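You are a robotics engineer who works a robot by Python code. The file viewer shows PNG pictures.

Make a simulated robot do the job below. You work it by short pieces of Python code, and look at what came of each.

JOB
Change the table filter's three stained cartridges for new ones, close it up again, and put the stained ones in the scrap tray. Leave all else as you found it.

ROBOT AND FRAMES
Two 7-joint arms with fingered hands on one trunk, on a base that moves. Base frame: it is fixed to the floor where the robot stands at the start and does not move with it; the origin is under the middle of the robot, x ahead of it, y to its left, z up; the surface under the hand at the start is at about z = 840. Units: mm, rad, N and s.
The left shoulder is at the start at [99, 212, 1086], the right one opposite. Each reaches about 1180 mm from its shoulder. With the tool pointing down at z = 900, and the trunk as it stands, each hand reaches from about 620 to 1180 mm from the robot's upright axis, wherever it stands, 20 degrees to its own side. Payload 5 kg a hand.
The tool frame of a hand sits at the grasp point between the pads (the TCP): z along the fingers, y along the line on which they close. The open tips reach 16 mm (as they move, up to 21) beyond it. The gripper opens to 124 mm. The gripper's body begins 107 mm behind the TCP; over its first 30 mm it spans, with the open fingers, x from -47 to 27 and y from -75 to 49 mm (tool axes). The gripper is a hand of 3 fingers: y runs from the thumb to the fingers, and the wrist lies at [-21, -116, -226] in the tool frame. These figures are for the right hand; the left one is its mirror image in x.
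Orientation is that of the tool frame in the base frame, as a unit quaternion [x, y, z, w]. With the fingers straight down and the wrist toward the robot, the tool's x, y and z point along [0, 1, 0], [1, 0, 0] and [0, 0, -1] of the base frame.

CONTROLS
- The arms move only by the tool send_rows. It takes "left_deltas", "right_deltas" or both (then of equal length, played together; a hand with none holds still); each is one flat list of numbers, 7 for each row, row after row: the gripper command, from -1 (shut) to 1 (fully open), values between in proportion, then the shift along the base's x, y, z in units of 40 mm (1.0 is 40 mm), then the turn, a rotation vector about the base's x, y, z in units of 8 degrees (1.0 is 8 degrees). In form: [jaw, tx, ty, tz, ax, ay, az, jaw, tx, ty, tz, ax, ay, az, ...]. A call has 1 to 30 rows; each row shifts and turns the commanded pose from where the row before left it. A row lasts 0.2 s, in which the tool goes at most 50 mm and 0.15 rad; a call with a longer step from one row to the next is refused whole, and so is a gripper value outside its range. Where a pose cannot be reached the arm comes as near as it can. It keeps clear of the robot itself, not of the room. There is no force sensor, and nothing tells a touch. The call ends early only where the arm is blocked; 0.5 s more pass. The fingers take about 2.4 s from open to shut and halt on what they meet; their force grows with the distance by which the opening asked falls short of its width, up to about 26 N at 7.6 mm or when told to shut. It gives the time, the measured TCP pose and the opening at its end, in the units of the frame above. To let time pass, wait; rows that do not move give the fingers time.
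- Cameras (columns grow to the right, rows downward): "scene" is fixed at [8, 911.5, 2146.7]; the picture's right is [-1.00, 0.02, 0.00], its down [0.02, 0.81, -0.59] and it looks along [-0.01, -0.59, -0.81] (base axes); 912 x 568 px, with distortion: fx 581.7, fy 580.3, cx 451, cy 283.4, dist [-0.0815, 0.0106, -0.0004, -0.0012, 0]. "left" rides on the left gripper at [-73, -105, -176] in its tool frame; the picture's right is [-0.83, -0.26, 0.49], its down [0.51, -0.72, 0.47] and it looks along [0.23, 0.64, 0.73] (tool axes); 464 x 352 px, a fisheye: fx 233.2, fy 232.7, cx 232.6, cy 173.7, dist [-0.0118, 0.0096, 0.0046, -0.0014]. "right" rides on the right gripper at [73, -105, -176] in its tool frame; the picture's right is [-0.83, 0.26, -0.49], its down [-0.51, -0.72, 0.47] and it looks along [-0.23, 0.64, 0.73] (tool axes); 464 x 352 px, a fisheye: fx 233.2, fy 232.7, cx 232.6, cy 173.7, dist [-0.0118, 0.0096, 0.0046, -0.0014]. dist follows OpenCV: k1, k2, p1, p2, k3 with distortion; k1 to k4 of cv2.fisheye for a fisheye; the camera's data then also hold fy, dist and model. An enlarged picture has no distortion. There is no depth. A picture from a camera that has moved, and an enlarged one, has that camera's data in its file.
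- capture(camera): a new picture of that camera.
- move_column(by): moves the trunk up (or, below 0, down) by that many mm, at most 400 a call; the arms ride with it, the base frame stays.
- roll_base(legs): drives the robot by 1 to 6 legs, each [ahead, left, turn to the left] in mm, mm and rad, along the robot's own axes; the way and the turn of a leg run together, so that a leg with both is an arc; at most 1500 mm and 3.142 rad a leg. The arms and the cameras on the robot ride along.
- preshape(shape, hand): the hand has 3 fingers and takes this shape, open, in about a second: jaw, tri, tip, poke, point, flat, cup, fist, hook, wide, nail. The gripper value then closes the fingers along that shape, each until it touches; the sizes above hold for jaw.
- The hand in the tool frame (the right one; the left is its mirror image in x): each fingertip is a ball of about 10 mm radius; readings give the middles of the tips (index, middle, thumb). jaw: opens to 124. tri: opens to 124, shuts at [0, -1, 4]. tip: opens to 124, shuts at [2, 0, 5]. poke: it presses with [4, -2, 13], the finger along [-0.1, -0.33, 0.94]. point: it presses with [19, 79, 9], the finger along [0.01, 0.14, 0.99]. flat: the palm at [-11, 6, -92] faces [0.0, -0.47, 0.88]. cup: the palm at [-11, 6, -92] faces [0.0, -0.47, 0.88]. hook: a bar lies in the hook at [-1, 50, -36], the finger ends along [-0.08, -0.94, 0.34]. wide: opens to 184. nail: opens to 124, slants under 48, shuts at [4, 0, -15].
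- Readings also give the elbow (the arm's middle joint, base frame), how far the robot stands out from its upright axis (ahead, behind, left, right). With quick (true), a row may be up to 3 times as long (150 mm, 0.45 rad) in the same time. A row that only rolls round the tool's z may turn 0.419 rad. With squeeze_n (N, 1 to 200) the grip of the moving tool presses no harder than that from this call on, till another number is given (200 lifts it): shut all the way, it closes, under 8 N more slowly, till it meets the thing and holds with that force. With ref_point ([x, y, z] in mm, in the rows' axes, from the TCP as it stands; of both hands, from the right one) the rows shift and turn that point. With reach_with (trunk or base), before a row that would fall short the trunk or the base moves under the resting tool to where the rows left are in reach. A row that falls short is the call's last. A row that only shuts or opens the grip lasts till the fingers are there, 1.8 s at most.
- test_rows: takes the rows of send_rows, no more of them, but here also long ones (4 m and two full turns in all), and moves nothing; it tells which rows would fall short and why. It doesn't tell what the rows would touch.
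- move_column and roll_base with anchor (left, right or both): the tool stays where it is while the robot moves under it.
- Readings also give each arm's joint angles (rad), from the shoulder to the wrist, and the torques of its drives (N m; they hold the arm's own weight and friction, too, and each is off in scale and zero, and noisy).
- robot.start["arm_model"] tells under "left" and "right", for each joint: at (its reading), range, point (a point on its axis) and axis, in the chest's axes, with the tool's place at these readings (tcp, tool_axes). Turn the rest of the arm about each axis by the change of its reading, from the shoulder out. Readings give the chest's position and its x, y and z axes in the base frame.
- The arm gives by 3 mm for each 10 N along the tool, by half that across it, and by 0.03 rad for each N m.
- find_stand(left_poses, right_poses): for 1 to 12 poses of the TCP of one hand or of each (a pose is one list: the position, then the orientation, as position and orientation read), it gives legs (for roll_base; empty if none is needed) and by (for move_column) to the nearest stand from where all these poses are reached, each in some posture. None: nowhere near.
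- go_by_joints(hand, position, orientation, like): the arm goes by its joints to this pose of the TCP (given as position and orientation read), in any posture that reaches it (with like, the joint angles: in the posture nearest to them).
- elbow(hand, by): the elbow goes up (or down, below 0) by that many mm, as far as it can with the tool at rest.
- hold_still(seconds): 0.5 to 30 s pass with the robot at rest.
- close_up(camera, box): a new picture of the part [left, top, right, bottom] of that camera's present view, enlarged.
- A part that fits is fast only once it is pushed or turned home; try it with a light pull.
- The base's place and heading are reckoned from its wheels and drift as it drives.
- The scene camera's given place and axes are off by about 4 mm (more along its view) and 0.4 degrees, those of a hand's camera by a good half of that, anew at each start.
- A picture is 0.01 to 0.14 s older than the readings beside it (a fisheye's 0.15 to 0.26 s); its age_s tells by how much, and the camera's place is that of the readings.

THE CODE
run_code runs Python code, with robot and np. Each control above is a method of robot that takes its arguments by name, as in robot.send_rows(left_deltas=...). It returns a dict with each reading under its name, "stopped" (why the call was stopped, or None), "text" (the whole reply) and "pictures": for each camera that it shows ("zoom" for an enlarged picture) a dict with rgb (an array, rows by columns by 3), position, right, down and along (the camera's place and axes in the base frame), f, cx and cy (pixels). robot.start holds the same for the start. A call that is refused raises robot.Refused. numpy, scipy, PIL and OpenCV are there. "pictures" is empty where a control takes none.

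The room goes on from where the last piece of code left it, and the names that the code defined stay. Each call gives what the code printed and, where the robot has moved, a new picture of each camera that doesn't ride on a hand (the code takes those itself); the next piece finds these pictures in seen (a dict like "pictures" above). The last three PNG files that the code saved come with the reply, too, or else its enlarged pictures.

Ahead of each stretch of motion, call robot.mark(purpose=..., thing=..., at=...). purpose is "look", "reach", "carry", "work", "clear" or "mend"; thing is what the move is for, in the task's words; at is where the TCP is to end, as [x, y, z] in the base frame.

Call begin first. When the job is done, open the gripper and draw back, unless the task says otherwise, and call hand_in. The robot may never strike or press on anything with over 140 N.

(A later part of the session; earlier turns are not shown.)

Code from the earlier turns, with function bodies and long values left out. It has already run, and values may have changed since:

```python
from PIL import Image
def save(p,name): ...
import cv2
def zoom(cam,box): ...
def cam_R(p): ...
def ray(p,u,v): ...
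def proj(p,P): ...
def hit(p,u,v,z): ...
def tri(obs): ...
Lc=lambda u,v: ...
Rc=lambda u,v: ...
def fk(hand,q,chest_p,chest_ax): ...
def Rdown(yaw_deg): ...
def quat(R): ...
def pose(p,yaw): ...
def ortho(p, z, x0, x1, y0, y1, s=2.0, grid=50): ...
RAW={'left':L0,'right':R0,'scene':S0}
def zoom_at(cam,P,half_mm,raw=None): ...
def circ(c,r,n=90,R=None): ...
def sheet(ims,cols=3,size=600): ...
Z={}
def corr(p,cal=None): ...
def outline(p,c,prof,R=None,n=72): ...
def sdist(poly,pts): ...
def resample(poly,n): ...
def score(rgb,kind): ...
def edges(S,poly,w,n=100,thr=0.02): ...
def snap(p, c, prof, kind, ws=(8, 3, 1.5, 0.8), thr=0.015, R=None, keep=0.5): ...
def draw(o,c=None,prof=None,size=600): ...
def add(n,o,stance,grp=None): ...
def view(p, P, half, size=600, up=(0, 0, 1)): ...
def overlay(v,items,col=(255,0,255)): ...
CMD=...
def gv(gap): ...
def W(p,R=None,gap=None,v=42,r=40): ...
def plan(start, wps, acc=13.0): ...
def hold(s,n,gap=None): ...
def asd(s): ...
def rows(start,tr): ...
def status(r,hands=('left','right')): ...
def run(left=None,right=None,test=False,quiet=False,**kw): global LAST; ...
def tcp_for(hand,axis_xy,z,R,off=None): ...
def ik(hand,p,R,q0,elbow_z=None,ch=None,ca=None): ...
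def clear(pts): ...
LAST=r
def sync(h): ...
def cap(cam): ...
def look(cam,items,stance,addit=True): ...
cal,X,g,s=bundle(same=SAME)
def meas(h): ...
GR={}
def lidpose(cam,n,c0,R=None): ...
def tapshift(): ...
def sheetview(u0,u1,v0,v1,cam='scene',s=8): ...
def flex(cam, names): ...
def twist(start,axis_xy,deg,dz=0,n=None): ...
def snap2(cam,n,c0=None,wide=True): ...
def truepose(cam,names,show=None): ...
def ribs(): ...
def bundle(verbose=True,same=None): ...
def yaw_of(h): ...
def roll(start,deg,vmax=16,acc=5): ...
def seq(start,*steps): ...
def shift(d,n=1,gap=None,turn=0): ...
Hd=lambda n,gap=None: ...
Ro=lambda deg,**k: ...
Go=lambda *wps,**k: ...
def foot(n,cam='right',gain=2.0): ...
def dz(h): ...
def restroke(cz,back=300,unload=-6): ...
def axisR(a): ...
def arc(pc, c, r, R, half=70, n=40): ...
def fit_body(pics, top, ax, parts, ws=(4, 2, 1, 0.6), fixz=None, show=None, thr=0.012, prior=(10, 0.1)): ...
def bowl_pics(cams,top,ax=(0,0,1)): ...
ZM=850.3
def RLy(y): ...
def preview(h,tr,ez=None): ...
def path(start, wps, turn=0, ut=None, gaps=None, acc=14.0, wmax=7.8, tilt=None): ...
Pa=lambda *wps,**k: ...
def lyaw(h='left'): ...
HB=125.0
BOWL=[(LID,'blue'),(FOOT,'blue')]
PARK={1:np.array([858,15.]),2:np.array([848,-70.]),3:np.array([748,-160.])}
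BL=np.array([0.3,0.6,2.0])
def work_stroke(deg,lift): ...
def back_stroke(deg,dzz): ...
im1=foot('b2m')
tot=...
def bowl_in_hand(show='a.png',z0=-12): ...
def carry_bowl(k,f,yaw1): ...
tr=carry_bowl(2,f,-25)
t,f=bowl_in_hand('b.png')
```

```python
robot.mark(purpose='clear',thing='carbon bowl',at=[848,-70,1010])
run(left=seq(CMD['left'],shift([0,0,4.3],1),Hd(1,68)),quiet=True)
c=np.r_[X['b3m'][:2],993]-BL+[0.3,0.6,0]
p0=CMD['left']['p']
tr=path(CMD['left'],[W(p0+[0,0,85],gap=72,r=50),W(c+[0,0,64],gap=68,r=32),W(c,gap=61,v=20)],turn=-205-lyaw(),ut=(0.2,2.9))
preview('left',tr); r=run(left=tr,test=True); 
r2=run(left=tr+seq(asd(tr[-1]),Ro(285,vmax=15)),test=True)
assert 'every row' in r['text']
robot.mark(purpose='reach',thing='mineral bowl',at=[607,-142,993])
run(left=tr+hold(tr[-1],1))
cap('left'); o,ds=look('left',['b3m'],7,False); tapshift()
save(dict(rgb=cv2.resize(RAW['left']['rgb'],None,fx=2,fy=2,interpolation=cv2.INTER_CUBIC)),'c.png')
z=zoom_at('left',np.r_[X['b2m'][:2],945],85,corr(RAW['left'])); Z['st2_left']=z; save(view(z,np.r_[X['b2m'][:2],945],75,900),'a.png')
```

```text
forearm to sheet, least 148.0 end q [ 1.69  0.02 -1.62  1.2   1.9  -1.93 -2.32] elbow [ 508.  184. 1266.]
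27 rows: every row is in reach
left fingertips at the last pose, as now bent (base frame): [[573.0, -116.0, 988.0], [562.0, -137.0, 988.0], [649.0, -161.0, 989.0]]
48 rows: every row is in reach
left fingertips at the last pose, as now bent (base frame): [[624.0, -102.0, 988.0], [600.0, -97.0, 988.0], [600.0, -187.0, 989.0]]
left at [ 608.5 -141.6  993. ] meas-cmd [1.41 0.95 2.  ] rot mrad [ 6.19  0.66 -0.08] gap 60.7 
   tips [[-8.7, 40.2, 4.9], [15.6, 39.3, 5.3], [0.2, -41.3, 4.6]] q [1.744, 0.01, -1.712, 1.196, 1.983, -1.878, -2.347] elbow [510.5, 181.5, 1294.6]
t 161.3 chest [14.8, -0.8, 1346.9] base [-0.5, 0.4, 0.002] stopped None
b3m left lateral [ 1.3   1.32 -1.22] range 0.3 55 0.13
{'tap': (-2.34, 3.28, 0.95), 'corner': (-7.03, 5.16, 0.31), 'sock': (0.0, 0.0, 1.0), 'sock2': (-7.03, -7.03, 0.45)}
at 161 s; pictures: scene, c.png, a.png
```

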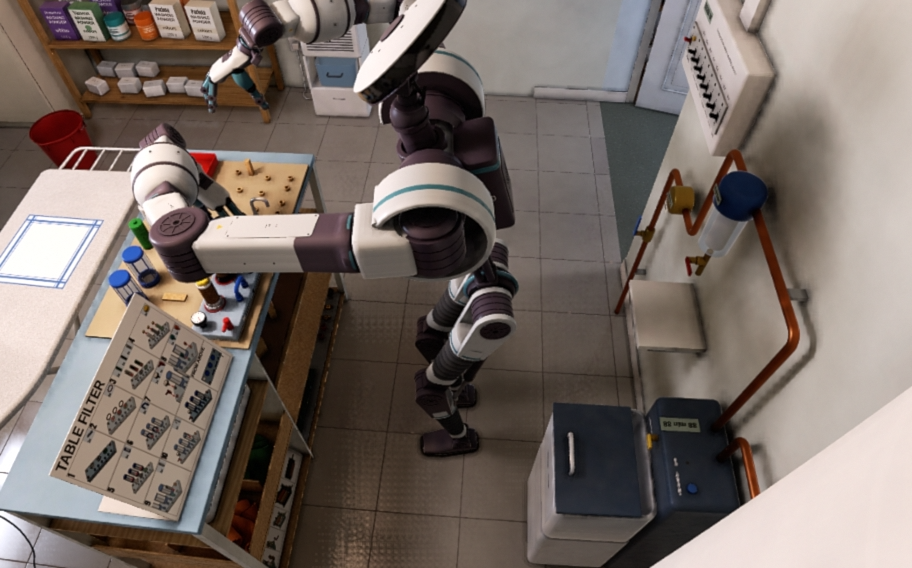

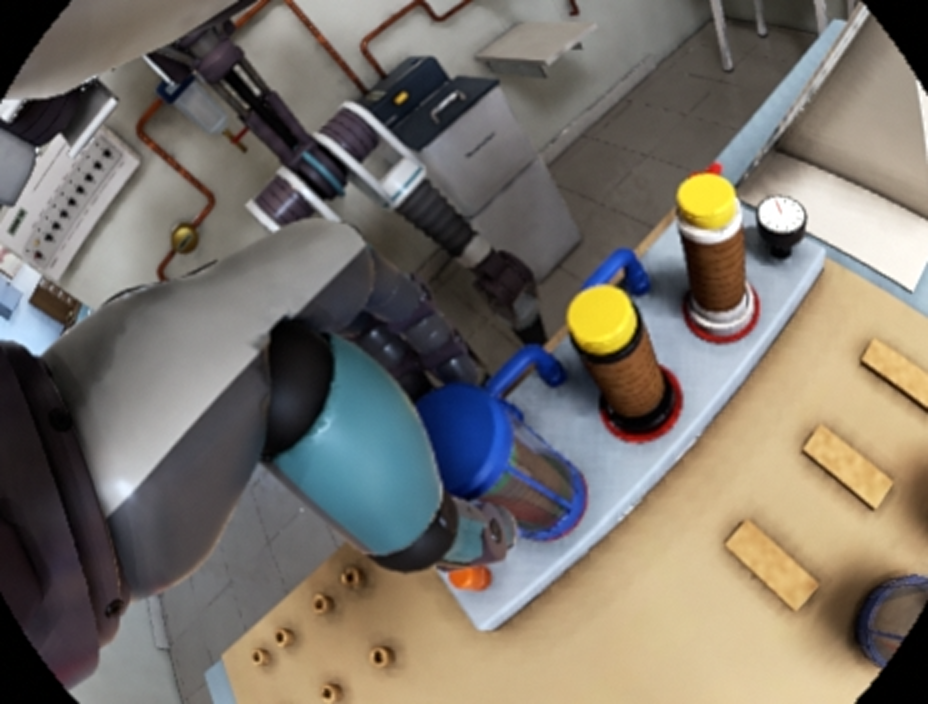

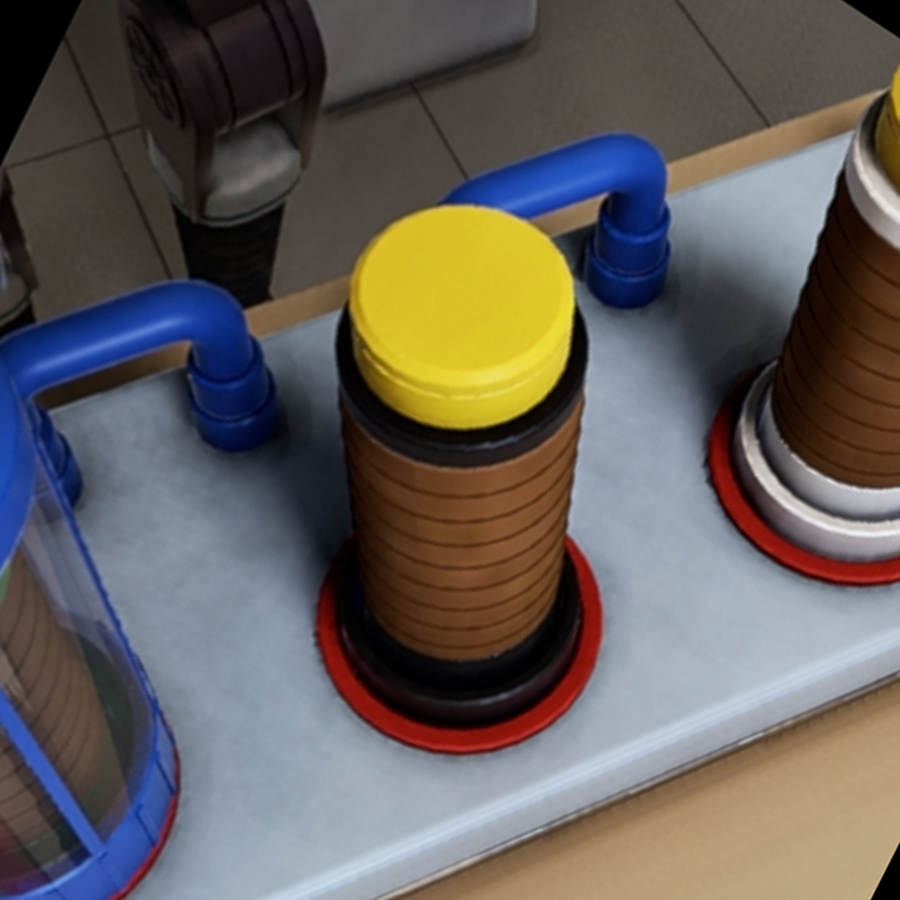

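```python
robot.mark(purpose='work',thing='mineral bowl',at=[607,-142,1008])
run(left=seq(CMD['left'],shift([-0.3,0,0],1,gap=52),*work_stroke(285,3.4))); tapshift()
for k in range(2):
    run(left=seq(CMD['left'],*back_stroke(-285,-1.0)),quiet=True)
    run(left=seq(CMD['left'],*work_stroke(285,3.4)),quiet=True); print(dz('left'),LAST['left_position'])
run(left=seq(CMD['left'],*back_stroke(-285,-1.5)),quiet=True); print(LAST['left_position'])
run(left=seq(CMD['left'],*work_stroke(250,8.5))+[]); tot=855+250; print(tot,dz('left'),LAST['left_joint torques'])
while dz('left')<0.5 and tot<1135:
    run(left=seq(CMD['left'],Ro(35,vmax=14,acc=9)),quiet=True); tot+=35; print(tot,lyaw(),dz('left'),LAST['left_position'])
tapshift(); sheet([foot('b3m'),foot('b3m','left',1.2)],2,600).save('b.png')
t,f=bowl_in_hand(z0=-15)
```

```text
left at [ 608.  -143.2  996.6] meas-cmd [ 1.21 -0.65  2.2 ] rot mrad [ 1.65 -4.13  4.27] gap 43.3 
   tips [[-8.8, 33.2, 5.4], [16.0, 32.3, 5.3], [-1.0, -34.2, 4.5]] q [1.887, -0.023, -1.881, 1.52, 1.499, -1.894, 2.925] elbow [511.4, 163.1, 1356.4]
t 167.3 chest [15.6, -0.4, 1347.4] base [-0.5, 0.4, 0.002] stopped None
{'tap': (0.23, 7.03, 0.17), 'corner': (7.03, -7.03, 0.84), 'sock': (0.0, 0.0, 1.0), 'sock2': (3.99, 6.33, 0.23)}
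1.4999999999997726 [606.6, -142.9, 998.3]
1.8999999999997499 [609.0, -141.9, 1001.1]
[607.9, -142.2, 998.5]
left at [ 607.4 -143.1 1005.5] meas-cmd [ 0.61 -0.55 -0.7 ] rot mrad [-4.    1.02 -4.95] gap 42.6 
   tips [[-8.8, 32.2, 4.6], [16.1, 30.1, 4.6], [0.2, -35.9, 4.3]] q [1.979, 0.052, -1.953, 1.754, 1.251, -1.684, 2.498] elbow [511.5, 203.1, 1399.8]
t 202.5 chest [14.1, 0.7, 1347.1] base [-0.5, 0.4, 0.002] stopped None
1105 -0.7000000000002728 [39.82, 1.61, 14.73, -2.42, -1.11, -1.2, -0.2]
1140 80.0 -1.1000000000002501 [607.5, -141.5, 1005.1]
{'tap': (7.03, 2.11, 0.19), 'corner': (7.03, 1.64, 0.31), 'sock': (0.0, 0.0, 1.0), 'sock2': (-7.03, 7.03, 0.31)}
bowl top [ 608.55 -143.09 1021.86] tilt [ 3.86 -9.04] | tool frame top [ -1.24  -1.35 -16.77] foot [ -1.09  -0.53 108.23]
at 204 s; pictures: scene, b.png, a.png
```

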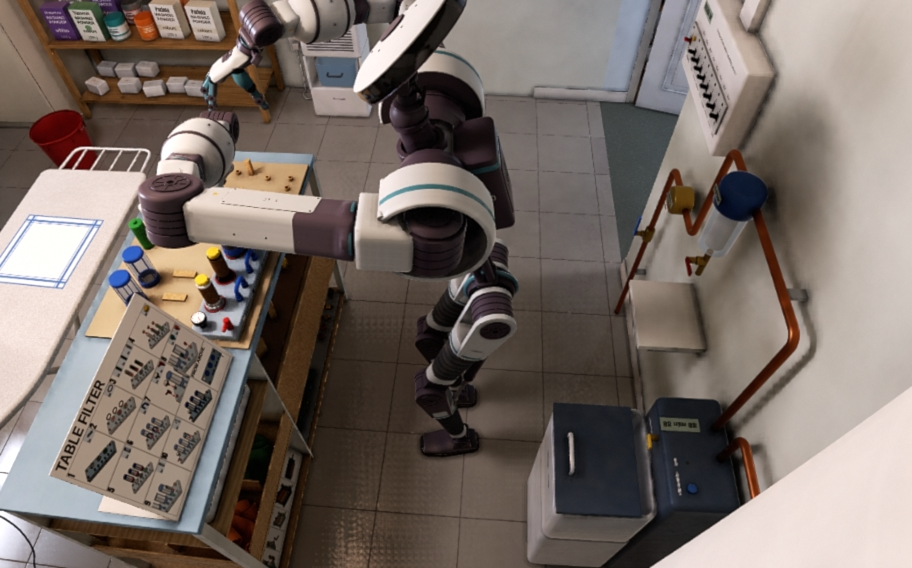

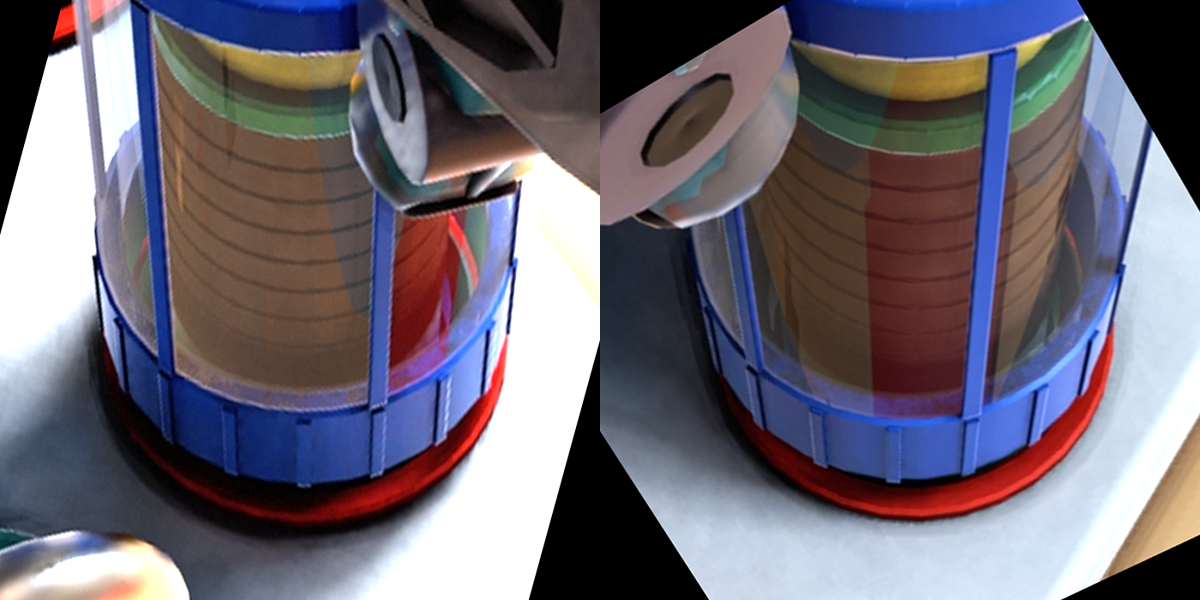

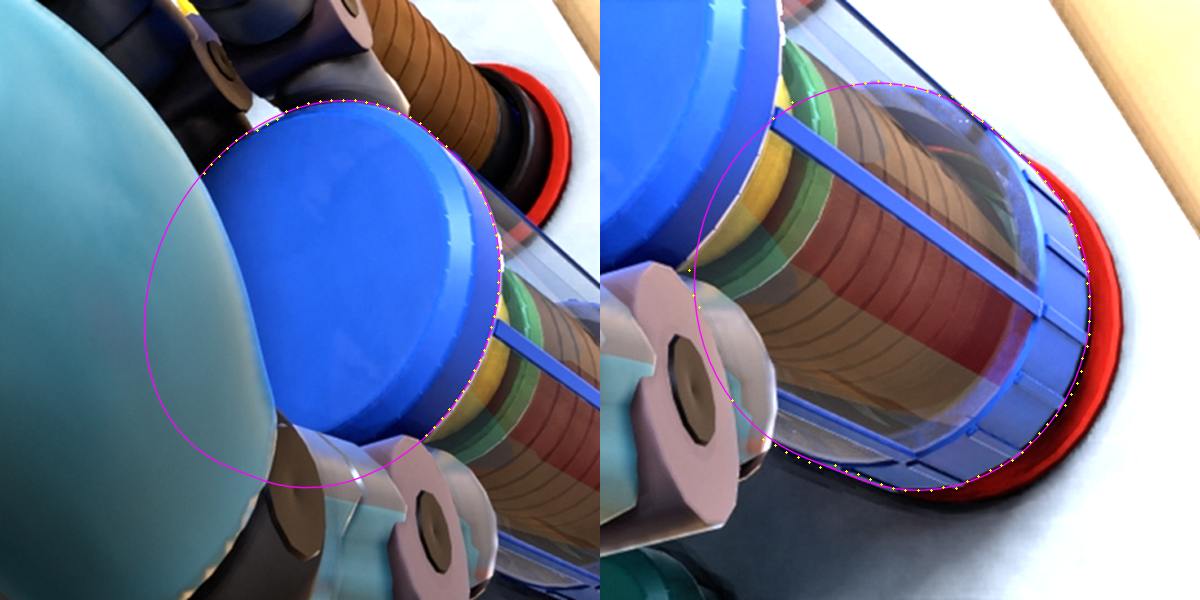

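```python
robot.mark(purpose='work',thing='mineral bowl',at=[607,-142,1011])
run(left=seq(CMD['left'],shift([0,0,4.5],2),Hd(1))); print(LAST['left_joint torques'])
sheet([foot('b3m'),foot('b3m','left',1.2)],2,600).save('b.png')
```

```text
left at [ 607.9 -142.4 1011.7] meas-cmd [1.11 0.15 1.  ] rot mrad [ 0.    0.02 -7.69] gap 42.6 
   tips [[-8.8, 32.2, 4.6], [16.1, 30.1, 4.6], [0.2, -35.9, 4.3]] q [1.929, -0.026, -1.901, 1.532, 1.539, -1.874, 2.913] elbow [510.9, 163.3, 1375.3]
t 204.6 chest [15.2, 0.1, 1348.2] base [-0.5, 0.4, 0.002] stopped None
[40.84, 1.59, 15.04, -3.04, -0.74, -1.44, -0.18]
at 205 s; pictures: scene, b.png
```

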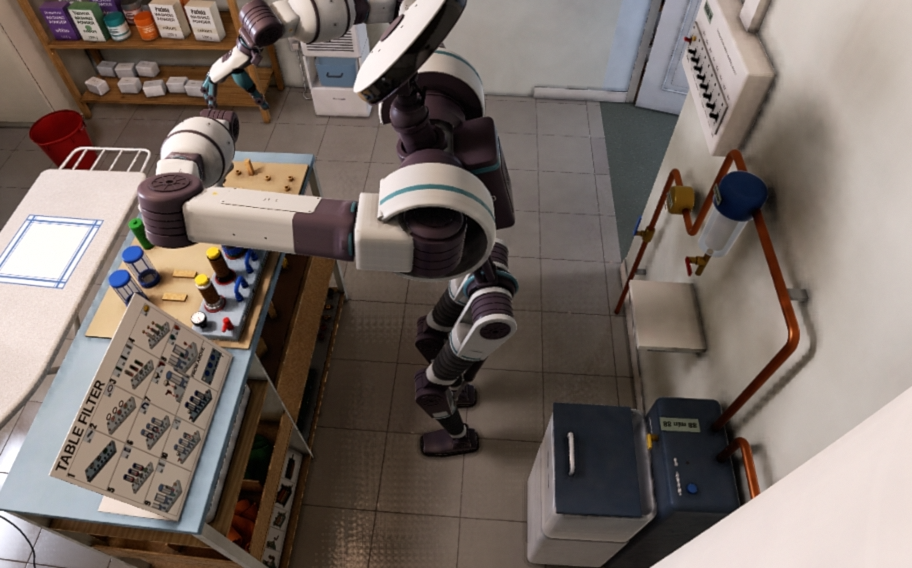

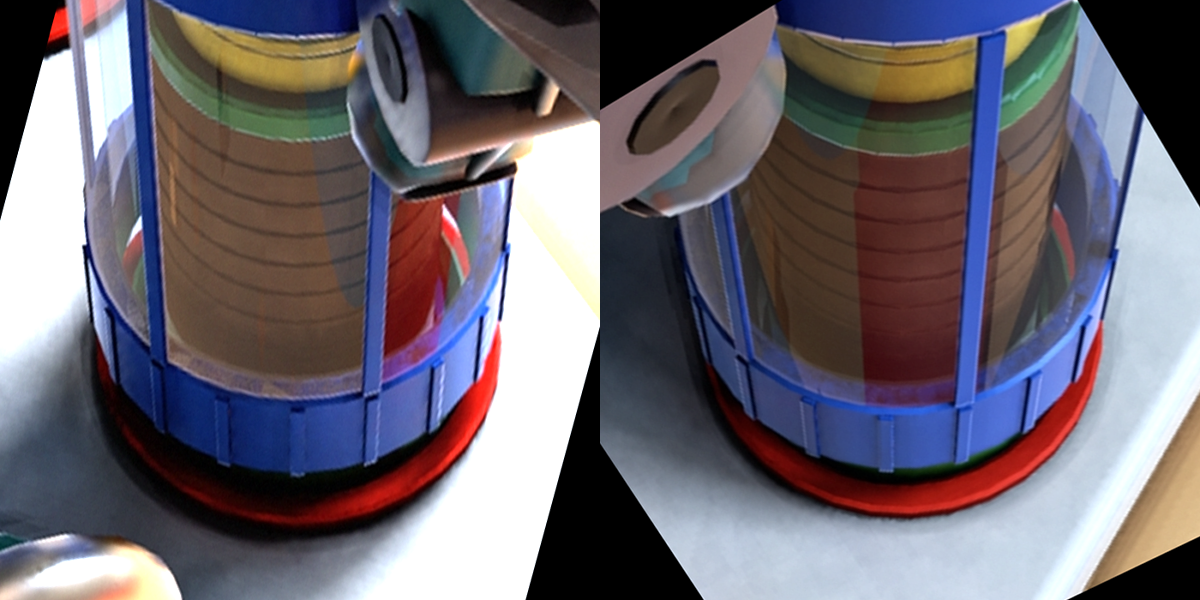

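```python
t,f=bowl_in_hand(z0=-15)
tr=carry_bowl(3,f+[0,0,1.5],-15)
robot.mark(purpose='carry',thing='mineral bowl',at=[748,-160,960])
run(left=tr+hold(tr[-1],1)); t,f=bowl_in_hand('b.png',z0=-15); tapshift()
```

```text
bowl top [ 607.13 -143.51 1026.49] tilt [ 2.07 -6.27] | tool frame top [  0.55  -1.26 -14.79] foot [  0.97  -0.29 110.2 ]
forearm to sheet, least 225.0 end q [ 1.92  0.2  -2.02  1.56  0.95 -0.93  1.44] elbow [ 510.  273. 1364.]
left at [ 749.2 -160.4  961. ] meas-cmd [ 1.2 -0.4  2.2] rot mrad [ 0.89 -3.56 -4.8 ] gap 42.6 
   tips [[-9.5, 30.8, 5.0], [16.1, 30.1, 4.6], [-0.9, -36.1, 4.4]] q [1.93, 0.194, -2.028, 1.56, 0.956, -0.92, 1.443] elbow [510.2, 274.0, 1368.9]
t 209.9 chest [14.8, 0.3, 1347.3] base [-0.5, 0.4, 0.002] stopped None
bowl top [ 747.87 -156.79  976.28] tilt [6.31 7.24] | tool frame top [  3.16  -2.22 -15.27] foot [  1.88  -2.89 109.72]
{'tap': (-2.58, 3.28, 0.98), 'corner': (-6.56, 1.41, 0.46), 'sock': (0.0, 0.0, 1.0), 'sock2': (0.0, 0.0, 1.0)}
at 210 s; pictures: scene, a.png, b.png
```

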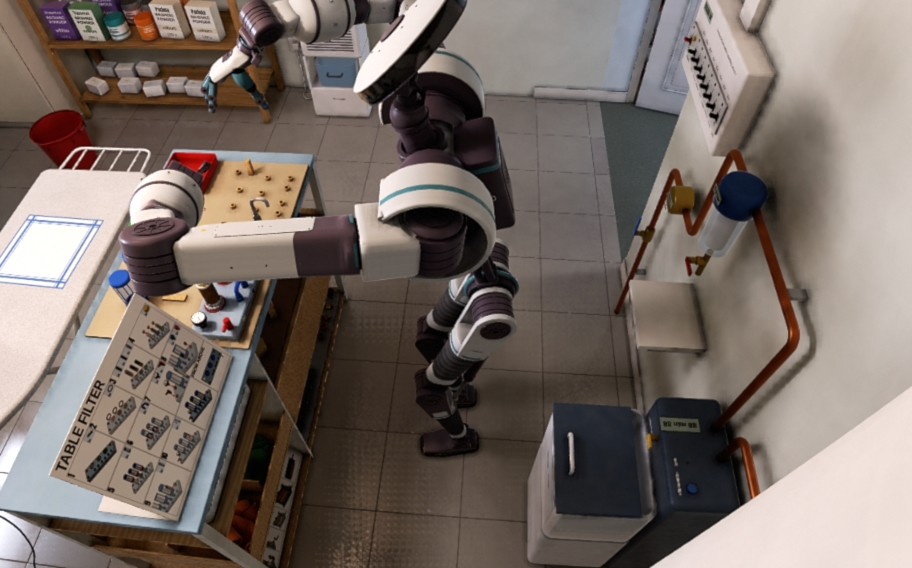

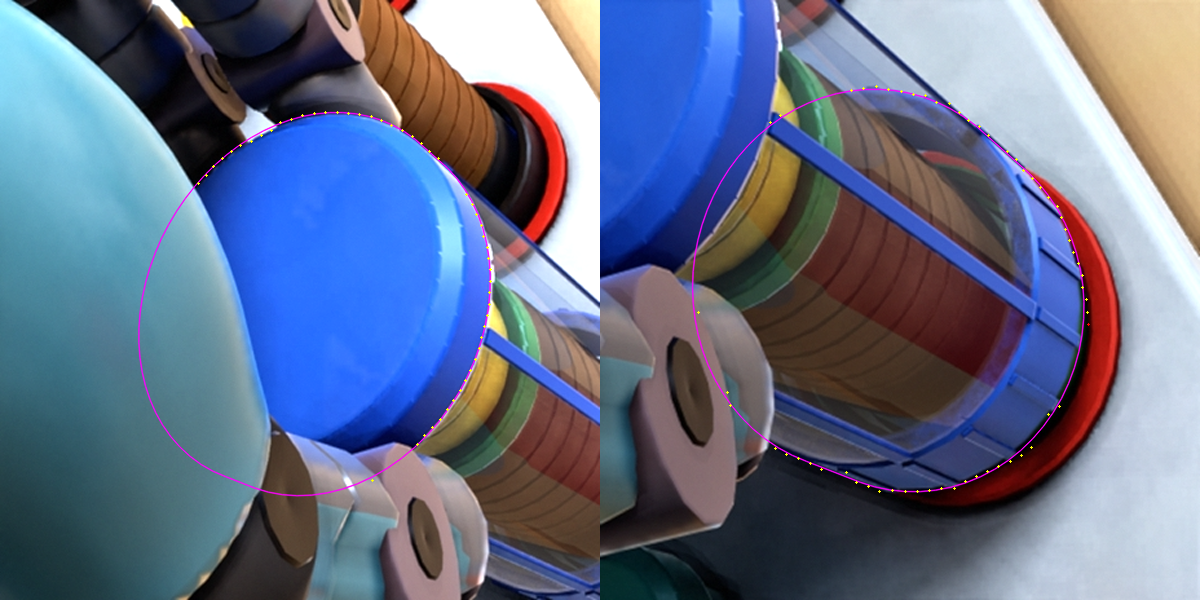

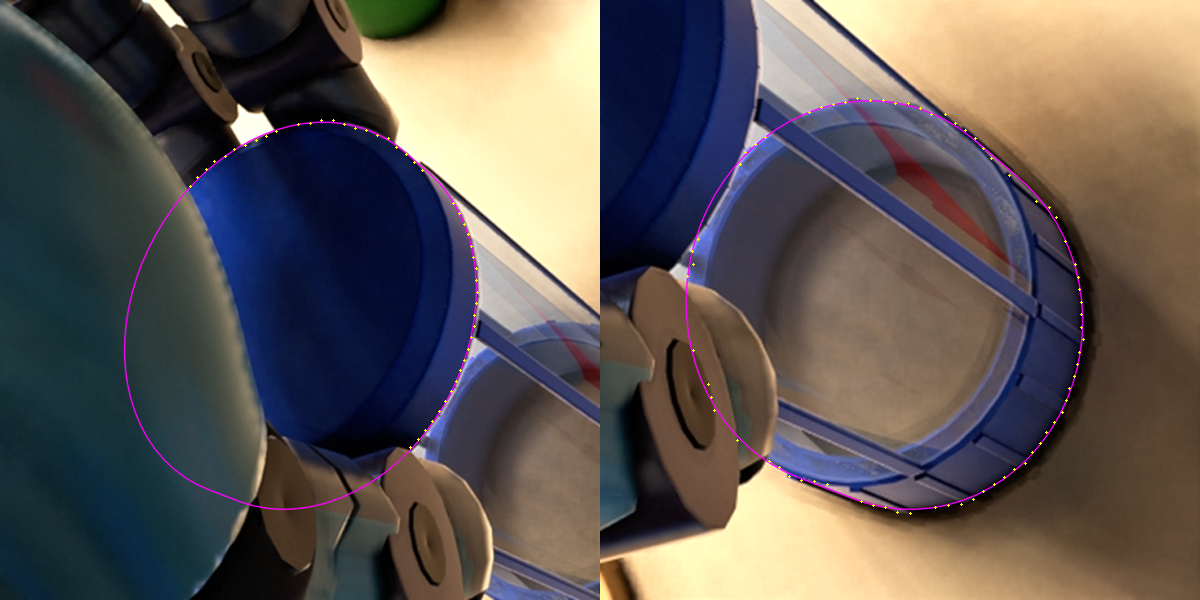

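```python
CAP=[(0,15.0),(-1.2,16.0),(-14,15.6)]
cap('right'); cap('scene'); ds=[]
for k in (1,2,3):
    c0=np.r_[X[f'b{k}m'][:2],993]
    pics=[zoom_at('right',c0-[0,0,7],28,corr(RAW['right']))]
    if k<3: pics.append(Z[f'st{k}_left'])
    if k==1: pics.append(zoom_at('scene',c0,28,corr(RAW['scene'])))
    for p in pics:
        try:
            o=snap(p,c0,CAP,'yellow',ws=(4,2,1,0.6)); pc=corr(p); d=o['c']-pc['position']; d/=np.linalg.norm(d)
            # height at which the sight line passes the station's axis
            tt=((c0-pc['position'])[:2]@d[:2])/(d[:2]@d[:2]); H=pc['position']+tt*d
            print(k,p['cam'],o['c'],'on axis',H,len(o['E']),round(o['rms'],2)); ds.append(draw(o))
        except Exception as e: print(k,p['cam'],e)
sheet(ds,3,600).save('a.png')
v=view(Z['st1_left'],np.r_[X['b1m'][:2],945],75,1000); c=X['b1m'][:2]
Image.fromarray(overlay(v,[circ(np.r_[c,zz],rr) for zz,rr in [(993,15),(979,16),(979,19),(893,24),(893,21),(881,28.5)]])).save('b.png')
```

```text
1 right [631.33  48.6  977.56] on axis [625.65  36.14 990.19] 87 0.21
1 left [624.62  37.4  990.85] on axis [625.1   37.09 991.6 ] 92 0.14
1 scene [625.41  37.03 993.62] on axis [625.41  37.02 993.6 ] 31 0.07
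2 right [621.51 -43.9  977.75] on axis [616.24 -53.17 990.17] 83 0.19
2 left [617.   -51.42 990.57] on axis [616.87 -51.34 990.37] 80 0.18
3 right [ 610.51 -139.16  982.38] on axis [ 607.53 -142.9   989.81] 89 0.18
at 210 s; pictures: a.png, b.png
```

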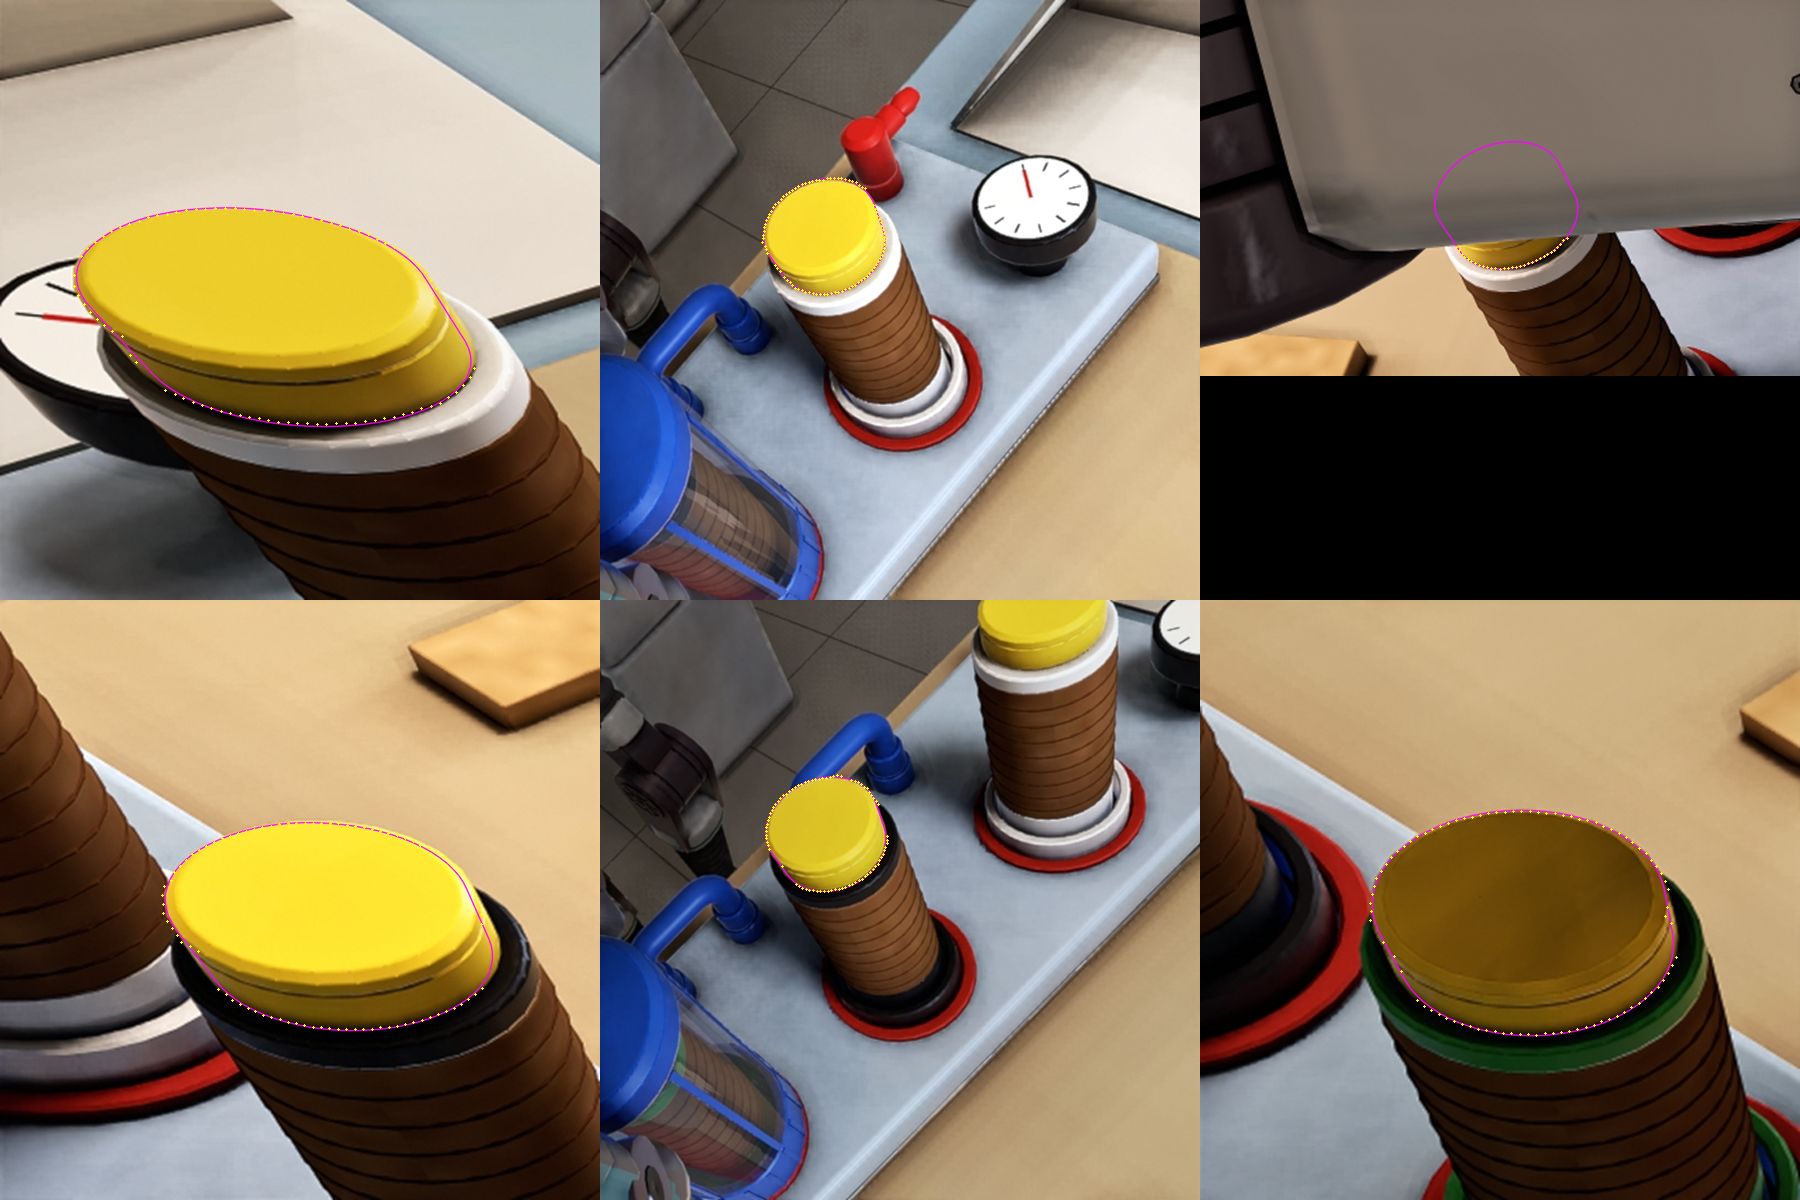

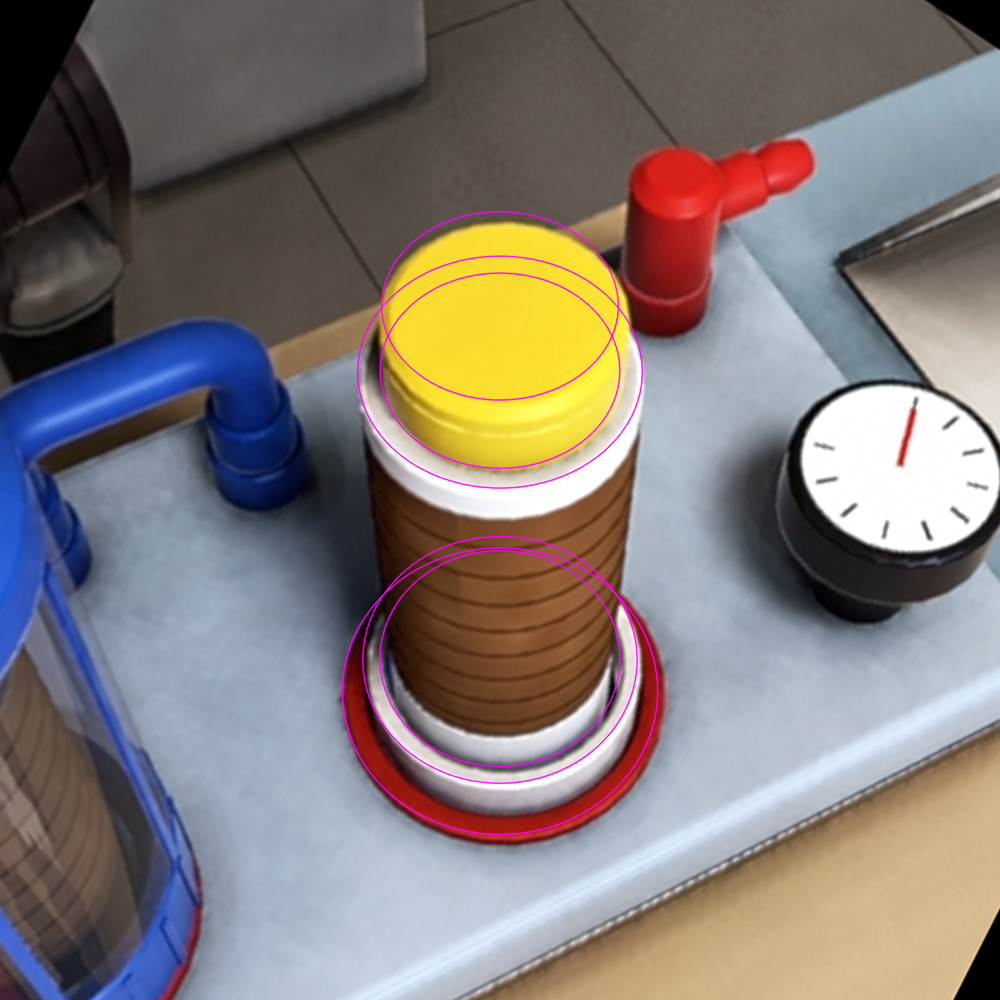

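```python
CAP=[(0,15.0),(-1.0,16.0),(-12.2,15.9)]
BL=np.array([0.5,0.5,1.9]); ST={k:X[f'b{k}m'][:2]+[0.3,0] for k in (1,2,3)}
robot.mark(purpose='clear',thing='mineral bowl',at=[748,-160,1010])
run(left=seq(CMD['left'],shift([0,0,-1.3],1),Hd(1,66)),quiet=True)
YC=-10
c=tcp_for('left',ST[3],990.5,Rdown(YC),[3,-0.5,0])-BL; p0=CMD['left']['p']
tr=path(CMD['left'],[W(p0+[0,0,68],gap=66,r=28),W(c+[0,0,45],gap=48,r=24),W(c,gap=40,v=15)],turn=YC-lyaw(),ut=(0.6,2.2))
print([t[0].round().tolist() for t in tr])
robot.mark(purpose='reach',thing='cap of the mineral cartridge',at=[607,-145,990])
run(left=tr+hold(tr[-1],1))
def pair(P,h=45,name='a.png',cams=('left','right'),gain=1.4,size=800):
    ims=[]
    for cam in cams:
        cap(cam); zz=zoom_at(cam,P,h*1.15,corr(RAW[cam])); ims.append(np.clip(view(zz,P,h,size)['rgb']*gain,0,255).astype(np.uint8))
    sheet(ims,len(ims),size).save(name)
def cap_in_hand(z0=1.0,show=None):
    p,R=meas('left'); cap('left'); c0=p+R@[3,-0.5,z0]
    zz=zoom_at('left',c0-[0,0,6],28,corr(RAW['left'])); o=snap(zz,c0,CAP,'yellow',ws=(4,2,1,0.6))
    if show: Image.fromarray(draw(o)).save(show)
    print('cap top: base',o['c'],'tool',R.T@(o['c']-p),len(o['E'])); return o
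pair(np.r_[ST[3],985]); o=cap_in_hand(show='b.png')
```

```text
[[748.0, -160.0, 964.0], [748.0, -160.0, 982.0], [747.0, -160.0, 1008.0], [736.0, -159.0, 1023.0], [712.0, -156.0, 1028.0], [676.0, -153.0, 1030.0], [641.0, -149.0, 1032.0], [619.0, -147.0, 1031.0], [609.0, -146.0, 1022.0], [607.0, -146.0, 1008.0], [607.0, -146.0, 995.0], [607.0, -146.0, 989.0]]
left at [ 607.6 -145.6  989.6] meas-cmd [0.74 0.49 1.  ] rot mrad [-1.69 -3.28 -3.97] gap 39.7 
   tips [[-9.3, 29.0, 5.3], [16.1, 29.9, 4.6], [0.2, -30.2, 3.6]] q [2.005, 0.248, -2.025, 1.958, 0.86, -1.178, 1.792] elbow [503.7, 299.0, 1405.3]
t 214.5 chest [16.1, -0.4, 1346.1] base [-0.5, 0.4, 0.002] stopped None
cap top: base [ 609.86 -141.15  990.26] tool [ 4.78  1.43 -0.66] 72
at 214 s; pictures: scene, a.png, b.png
```

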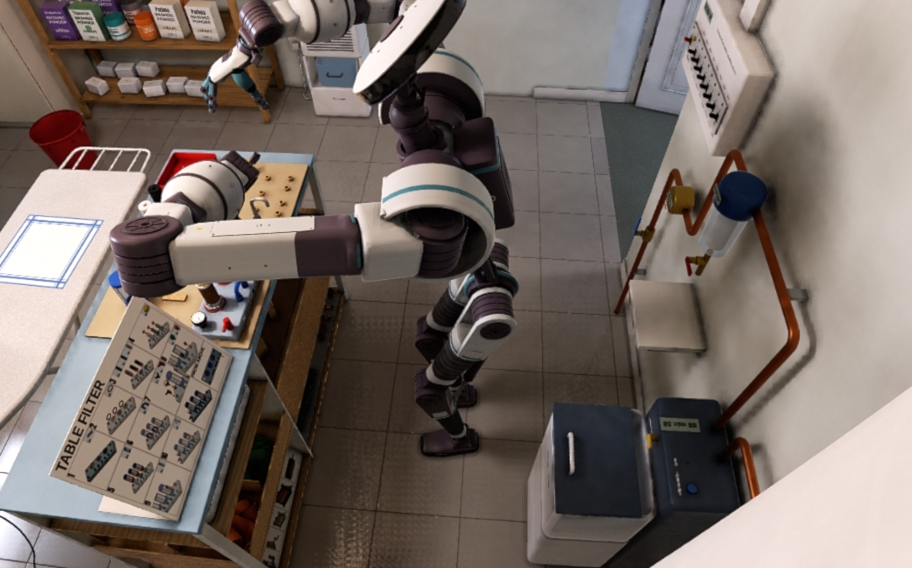

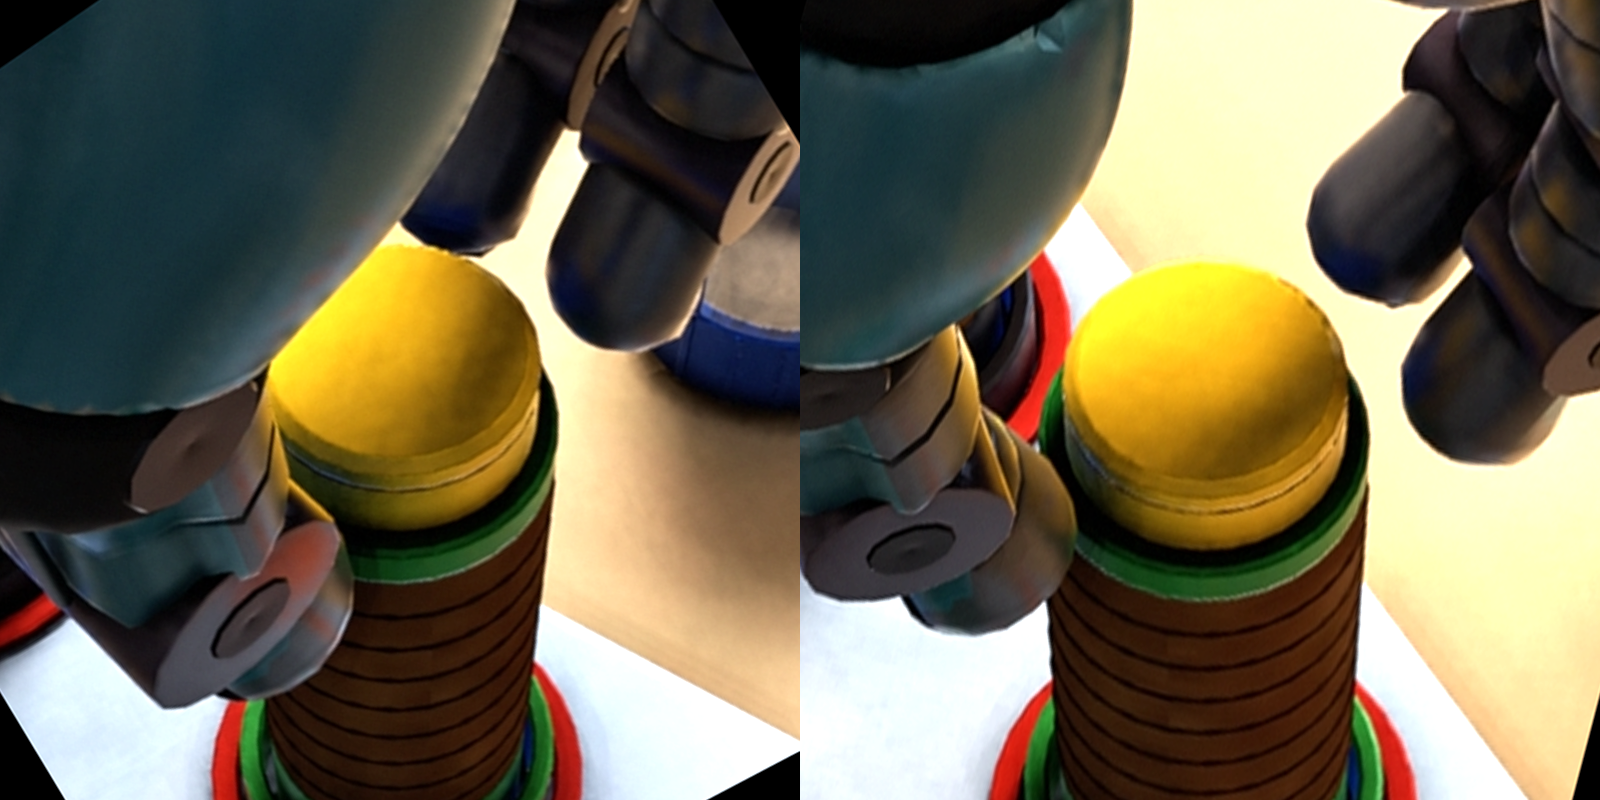

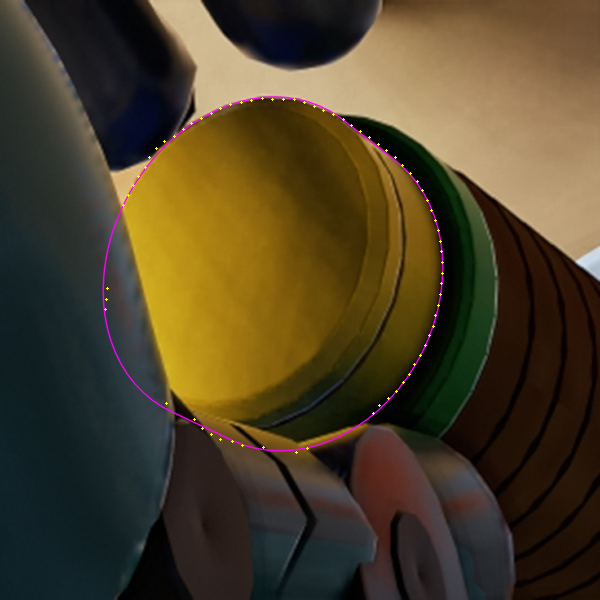

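```python
def tips_world(h):
    p,R=meas(h); return p+np.array(LAST[h+'_fingertips'])@R.T
def ball(v,c,r=9):
    d=c-v['position']; return circ(c,r,R=axisR(d))
ims=[]
P=np.r_[ST[3],985]
for cam in ['left','right']:
    zz=zoom_at(cam,P,55,corr(RAW[cam])); v=view(zz,P,45,900); v['rgb']=np.clip(v['rgb']*1.5,0,255).astype(np.uint8)
    ims.append(overlay(v,[ball(v,c) for c in tips_world('left')]+[circ(np.r_[ST[3],989.7],15),circ(np.r_[ST[3],977.5],19),circ(np.r_[ST[3],881],28.5)]))
sheet(ims,2,900).save('a.png')
look('left',['g','w'],8,False)
```

```text
g left lateral [0.8  1.82 1.45] range -2.1 83 0.15
w left lateral [1.04 1.74 1.28] range -5.6 87 0.16
at 214 s; pictures: a.png
```

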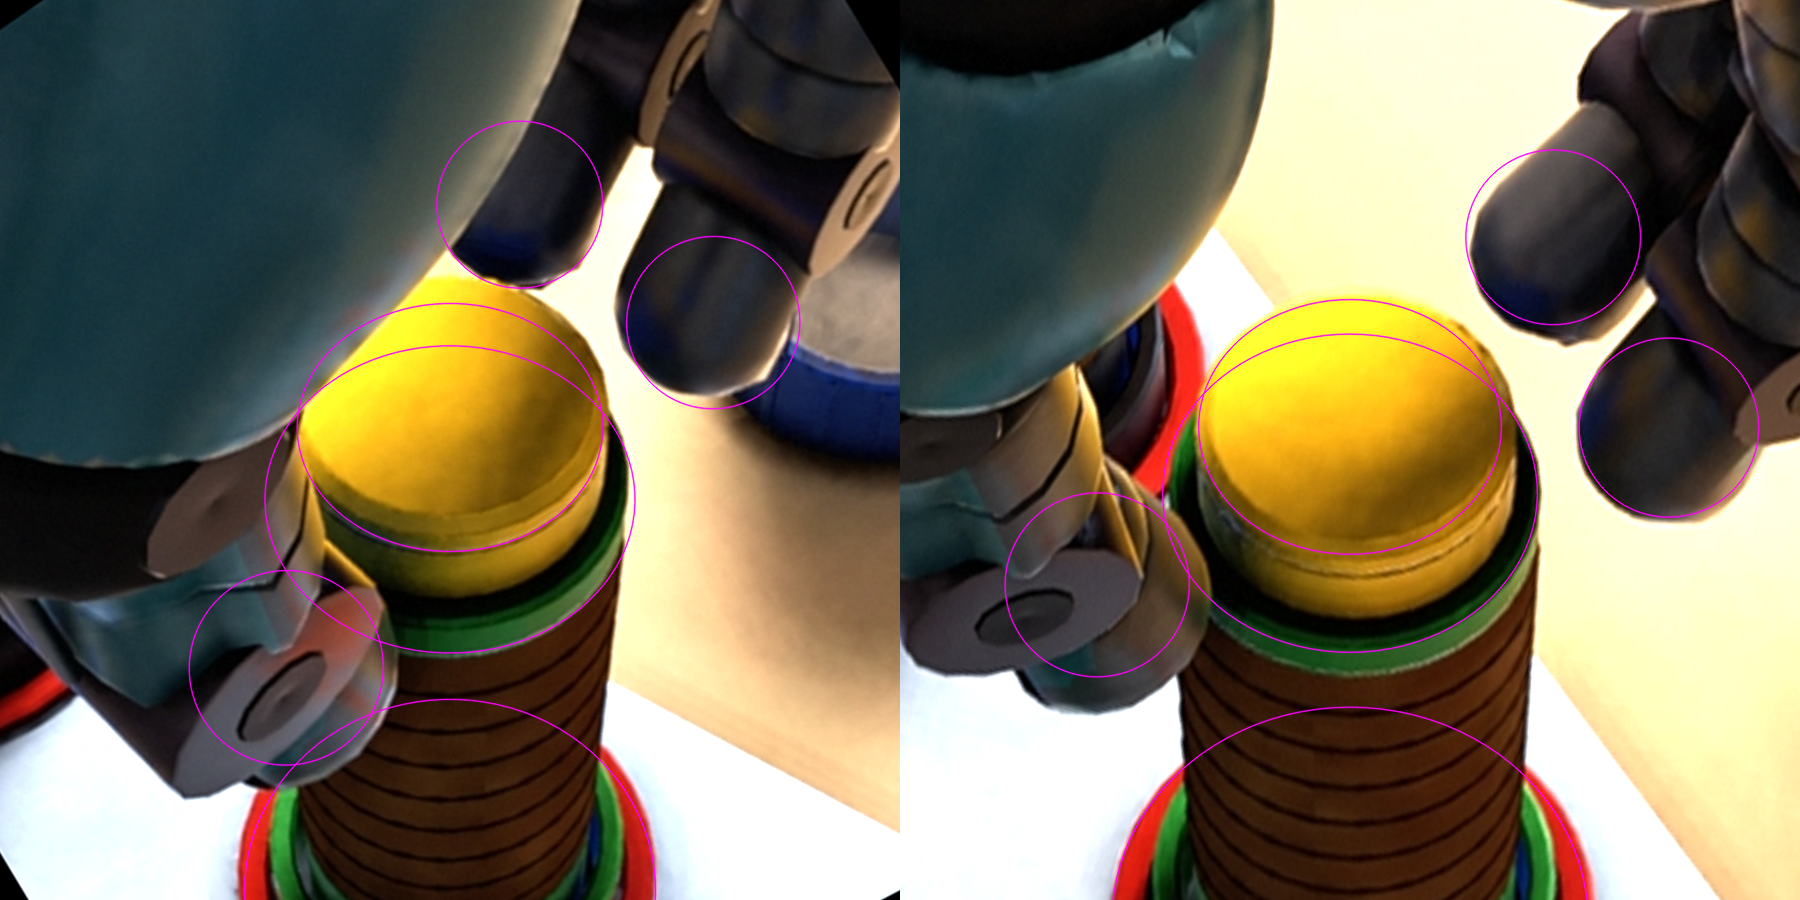

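```python
run(left=seq(CMD['left'],shift([1,1,1],1,gap=34),Hd(1,0)))
GR['cap3']=dict(cmd=dict(CMD['left']),meas=meas('left')); o=cap_in_hand(); GR['cap3']['o']=o
robot.mark(purpose='work',thing='cap of the mineral cartridge',at=[608,-145,1002])
run(left=seq(CMD['left'],shift([0,0,11],4),Hd(2))); print(LAST['left_joint torques'])
pair(np.r_[ST[3],985]); o=cap_in_hand(show='b.png'); tapshift()
```

```text
left at [ 608.7 -143.5  990.4] meas-cmd [0.84 1.59 0.8 ] rot mrad [-1.69 -3.28 -3.97] gap 26.0 
   tips [[-7.5, 21.1, 4.3], [15.9, 19.5, 4.4], [-0.4, -21.4, 3.0]] q [2.005, 0.25, -2.023, 1.958, 0.862, -1.176, 1.789] elbow [505.0, 299.5, 1402.5]
t 216.1 chest [16.0, -0.5, 1346.1] base [-0.5, 0.4, 0.002] stopped None
cap top: base [ 609.87 -141.86  989.57] tool [1.82 0.86 0.83] 66
left at [ 608.2 -143.5 1002.8] meas-cmd [0.34 1.59 2.2 ] rot mrad [-1.93 -6.1  -3.97] gap 23.8 
   tips [[-9.3, 21.6, 3.5], [15.9, 18.9, 5.2], [0.5, -21.0, 2.9]] q [2.018, 0.255, -2.011, 1.967, 0.876, -1.185, 1.78] elbow [502.1, 302.5, 1411.3]
t 217.4 chest [16.2, -0.4, 1346.1] base [-0.5, 0.4, 0.002] stopped None
[38.01, -0.52, 16.01, -1.07, -1.24, -0.18, -0.04]
cap top: base [ 614.97 -141.09  994.35] tool [3.59 6.2  8.48] 69
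{'tap': (-2.58, 3.28, 0.98), 'corner': (-2.81, 0.0, 0.49), 'sock': (0.0, 0.0, 1.0), 'sock2': (0.0, 0.0, 0.96)}
at 217 s; pictures: scene, a.png, b.png
```

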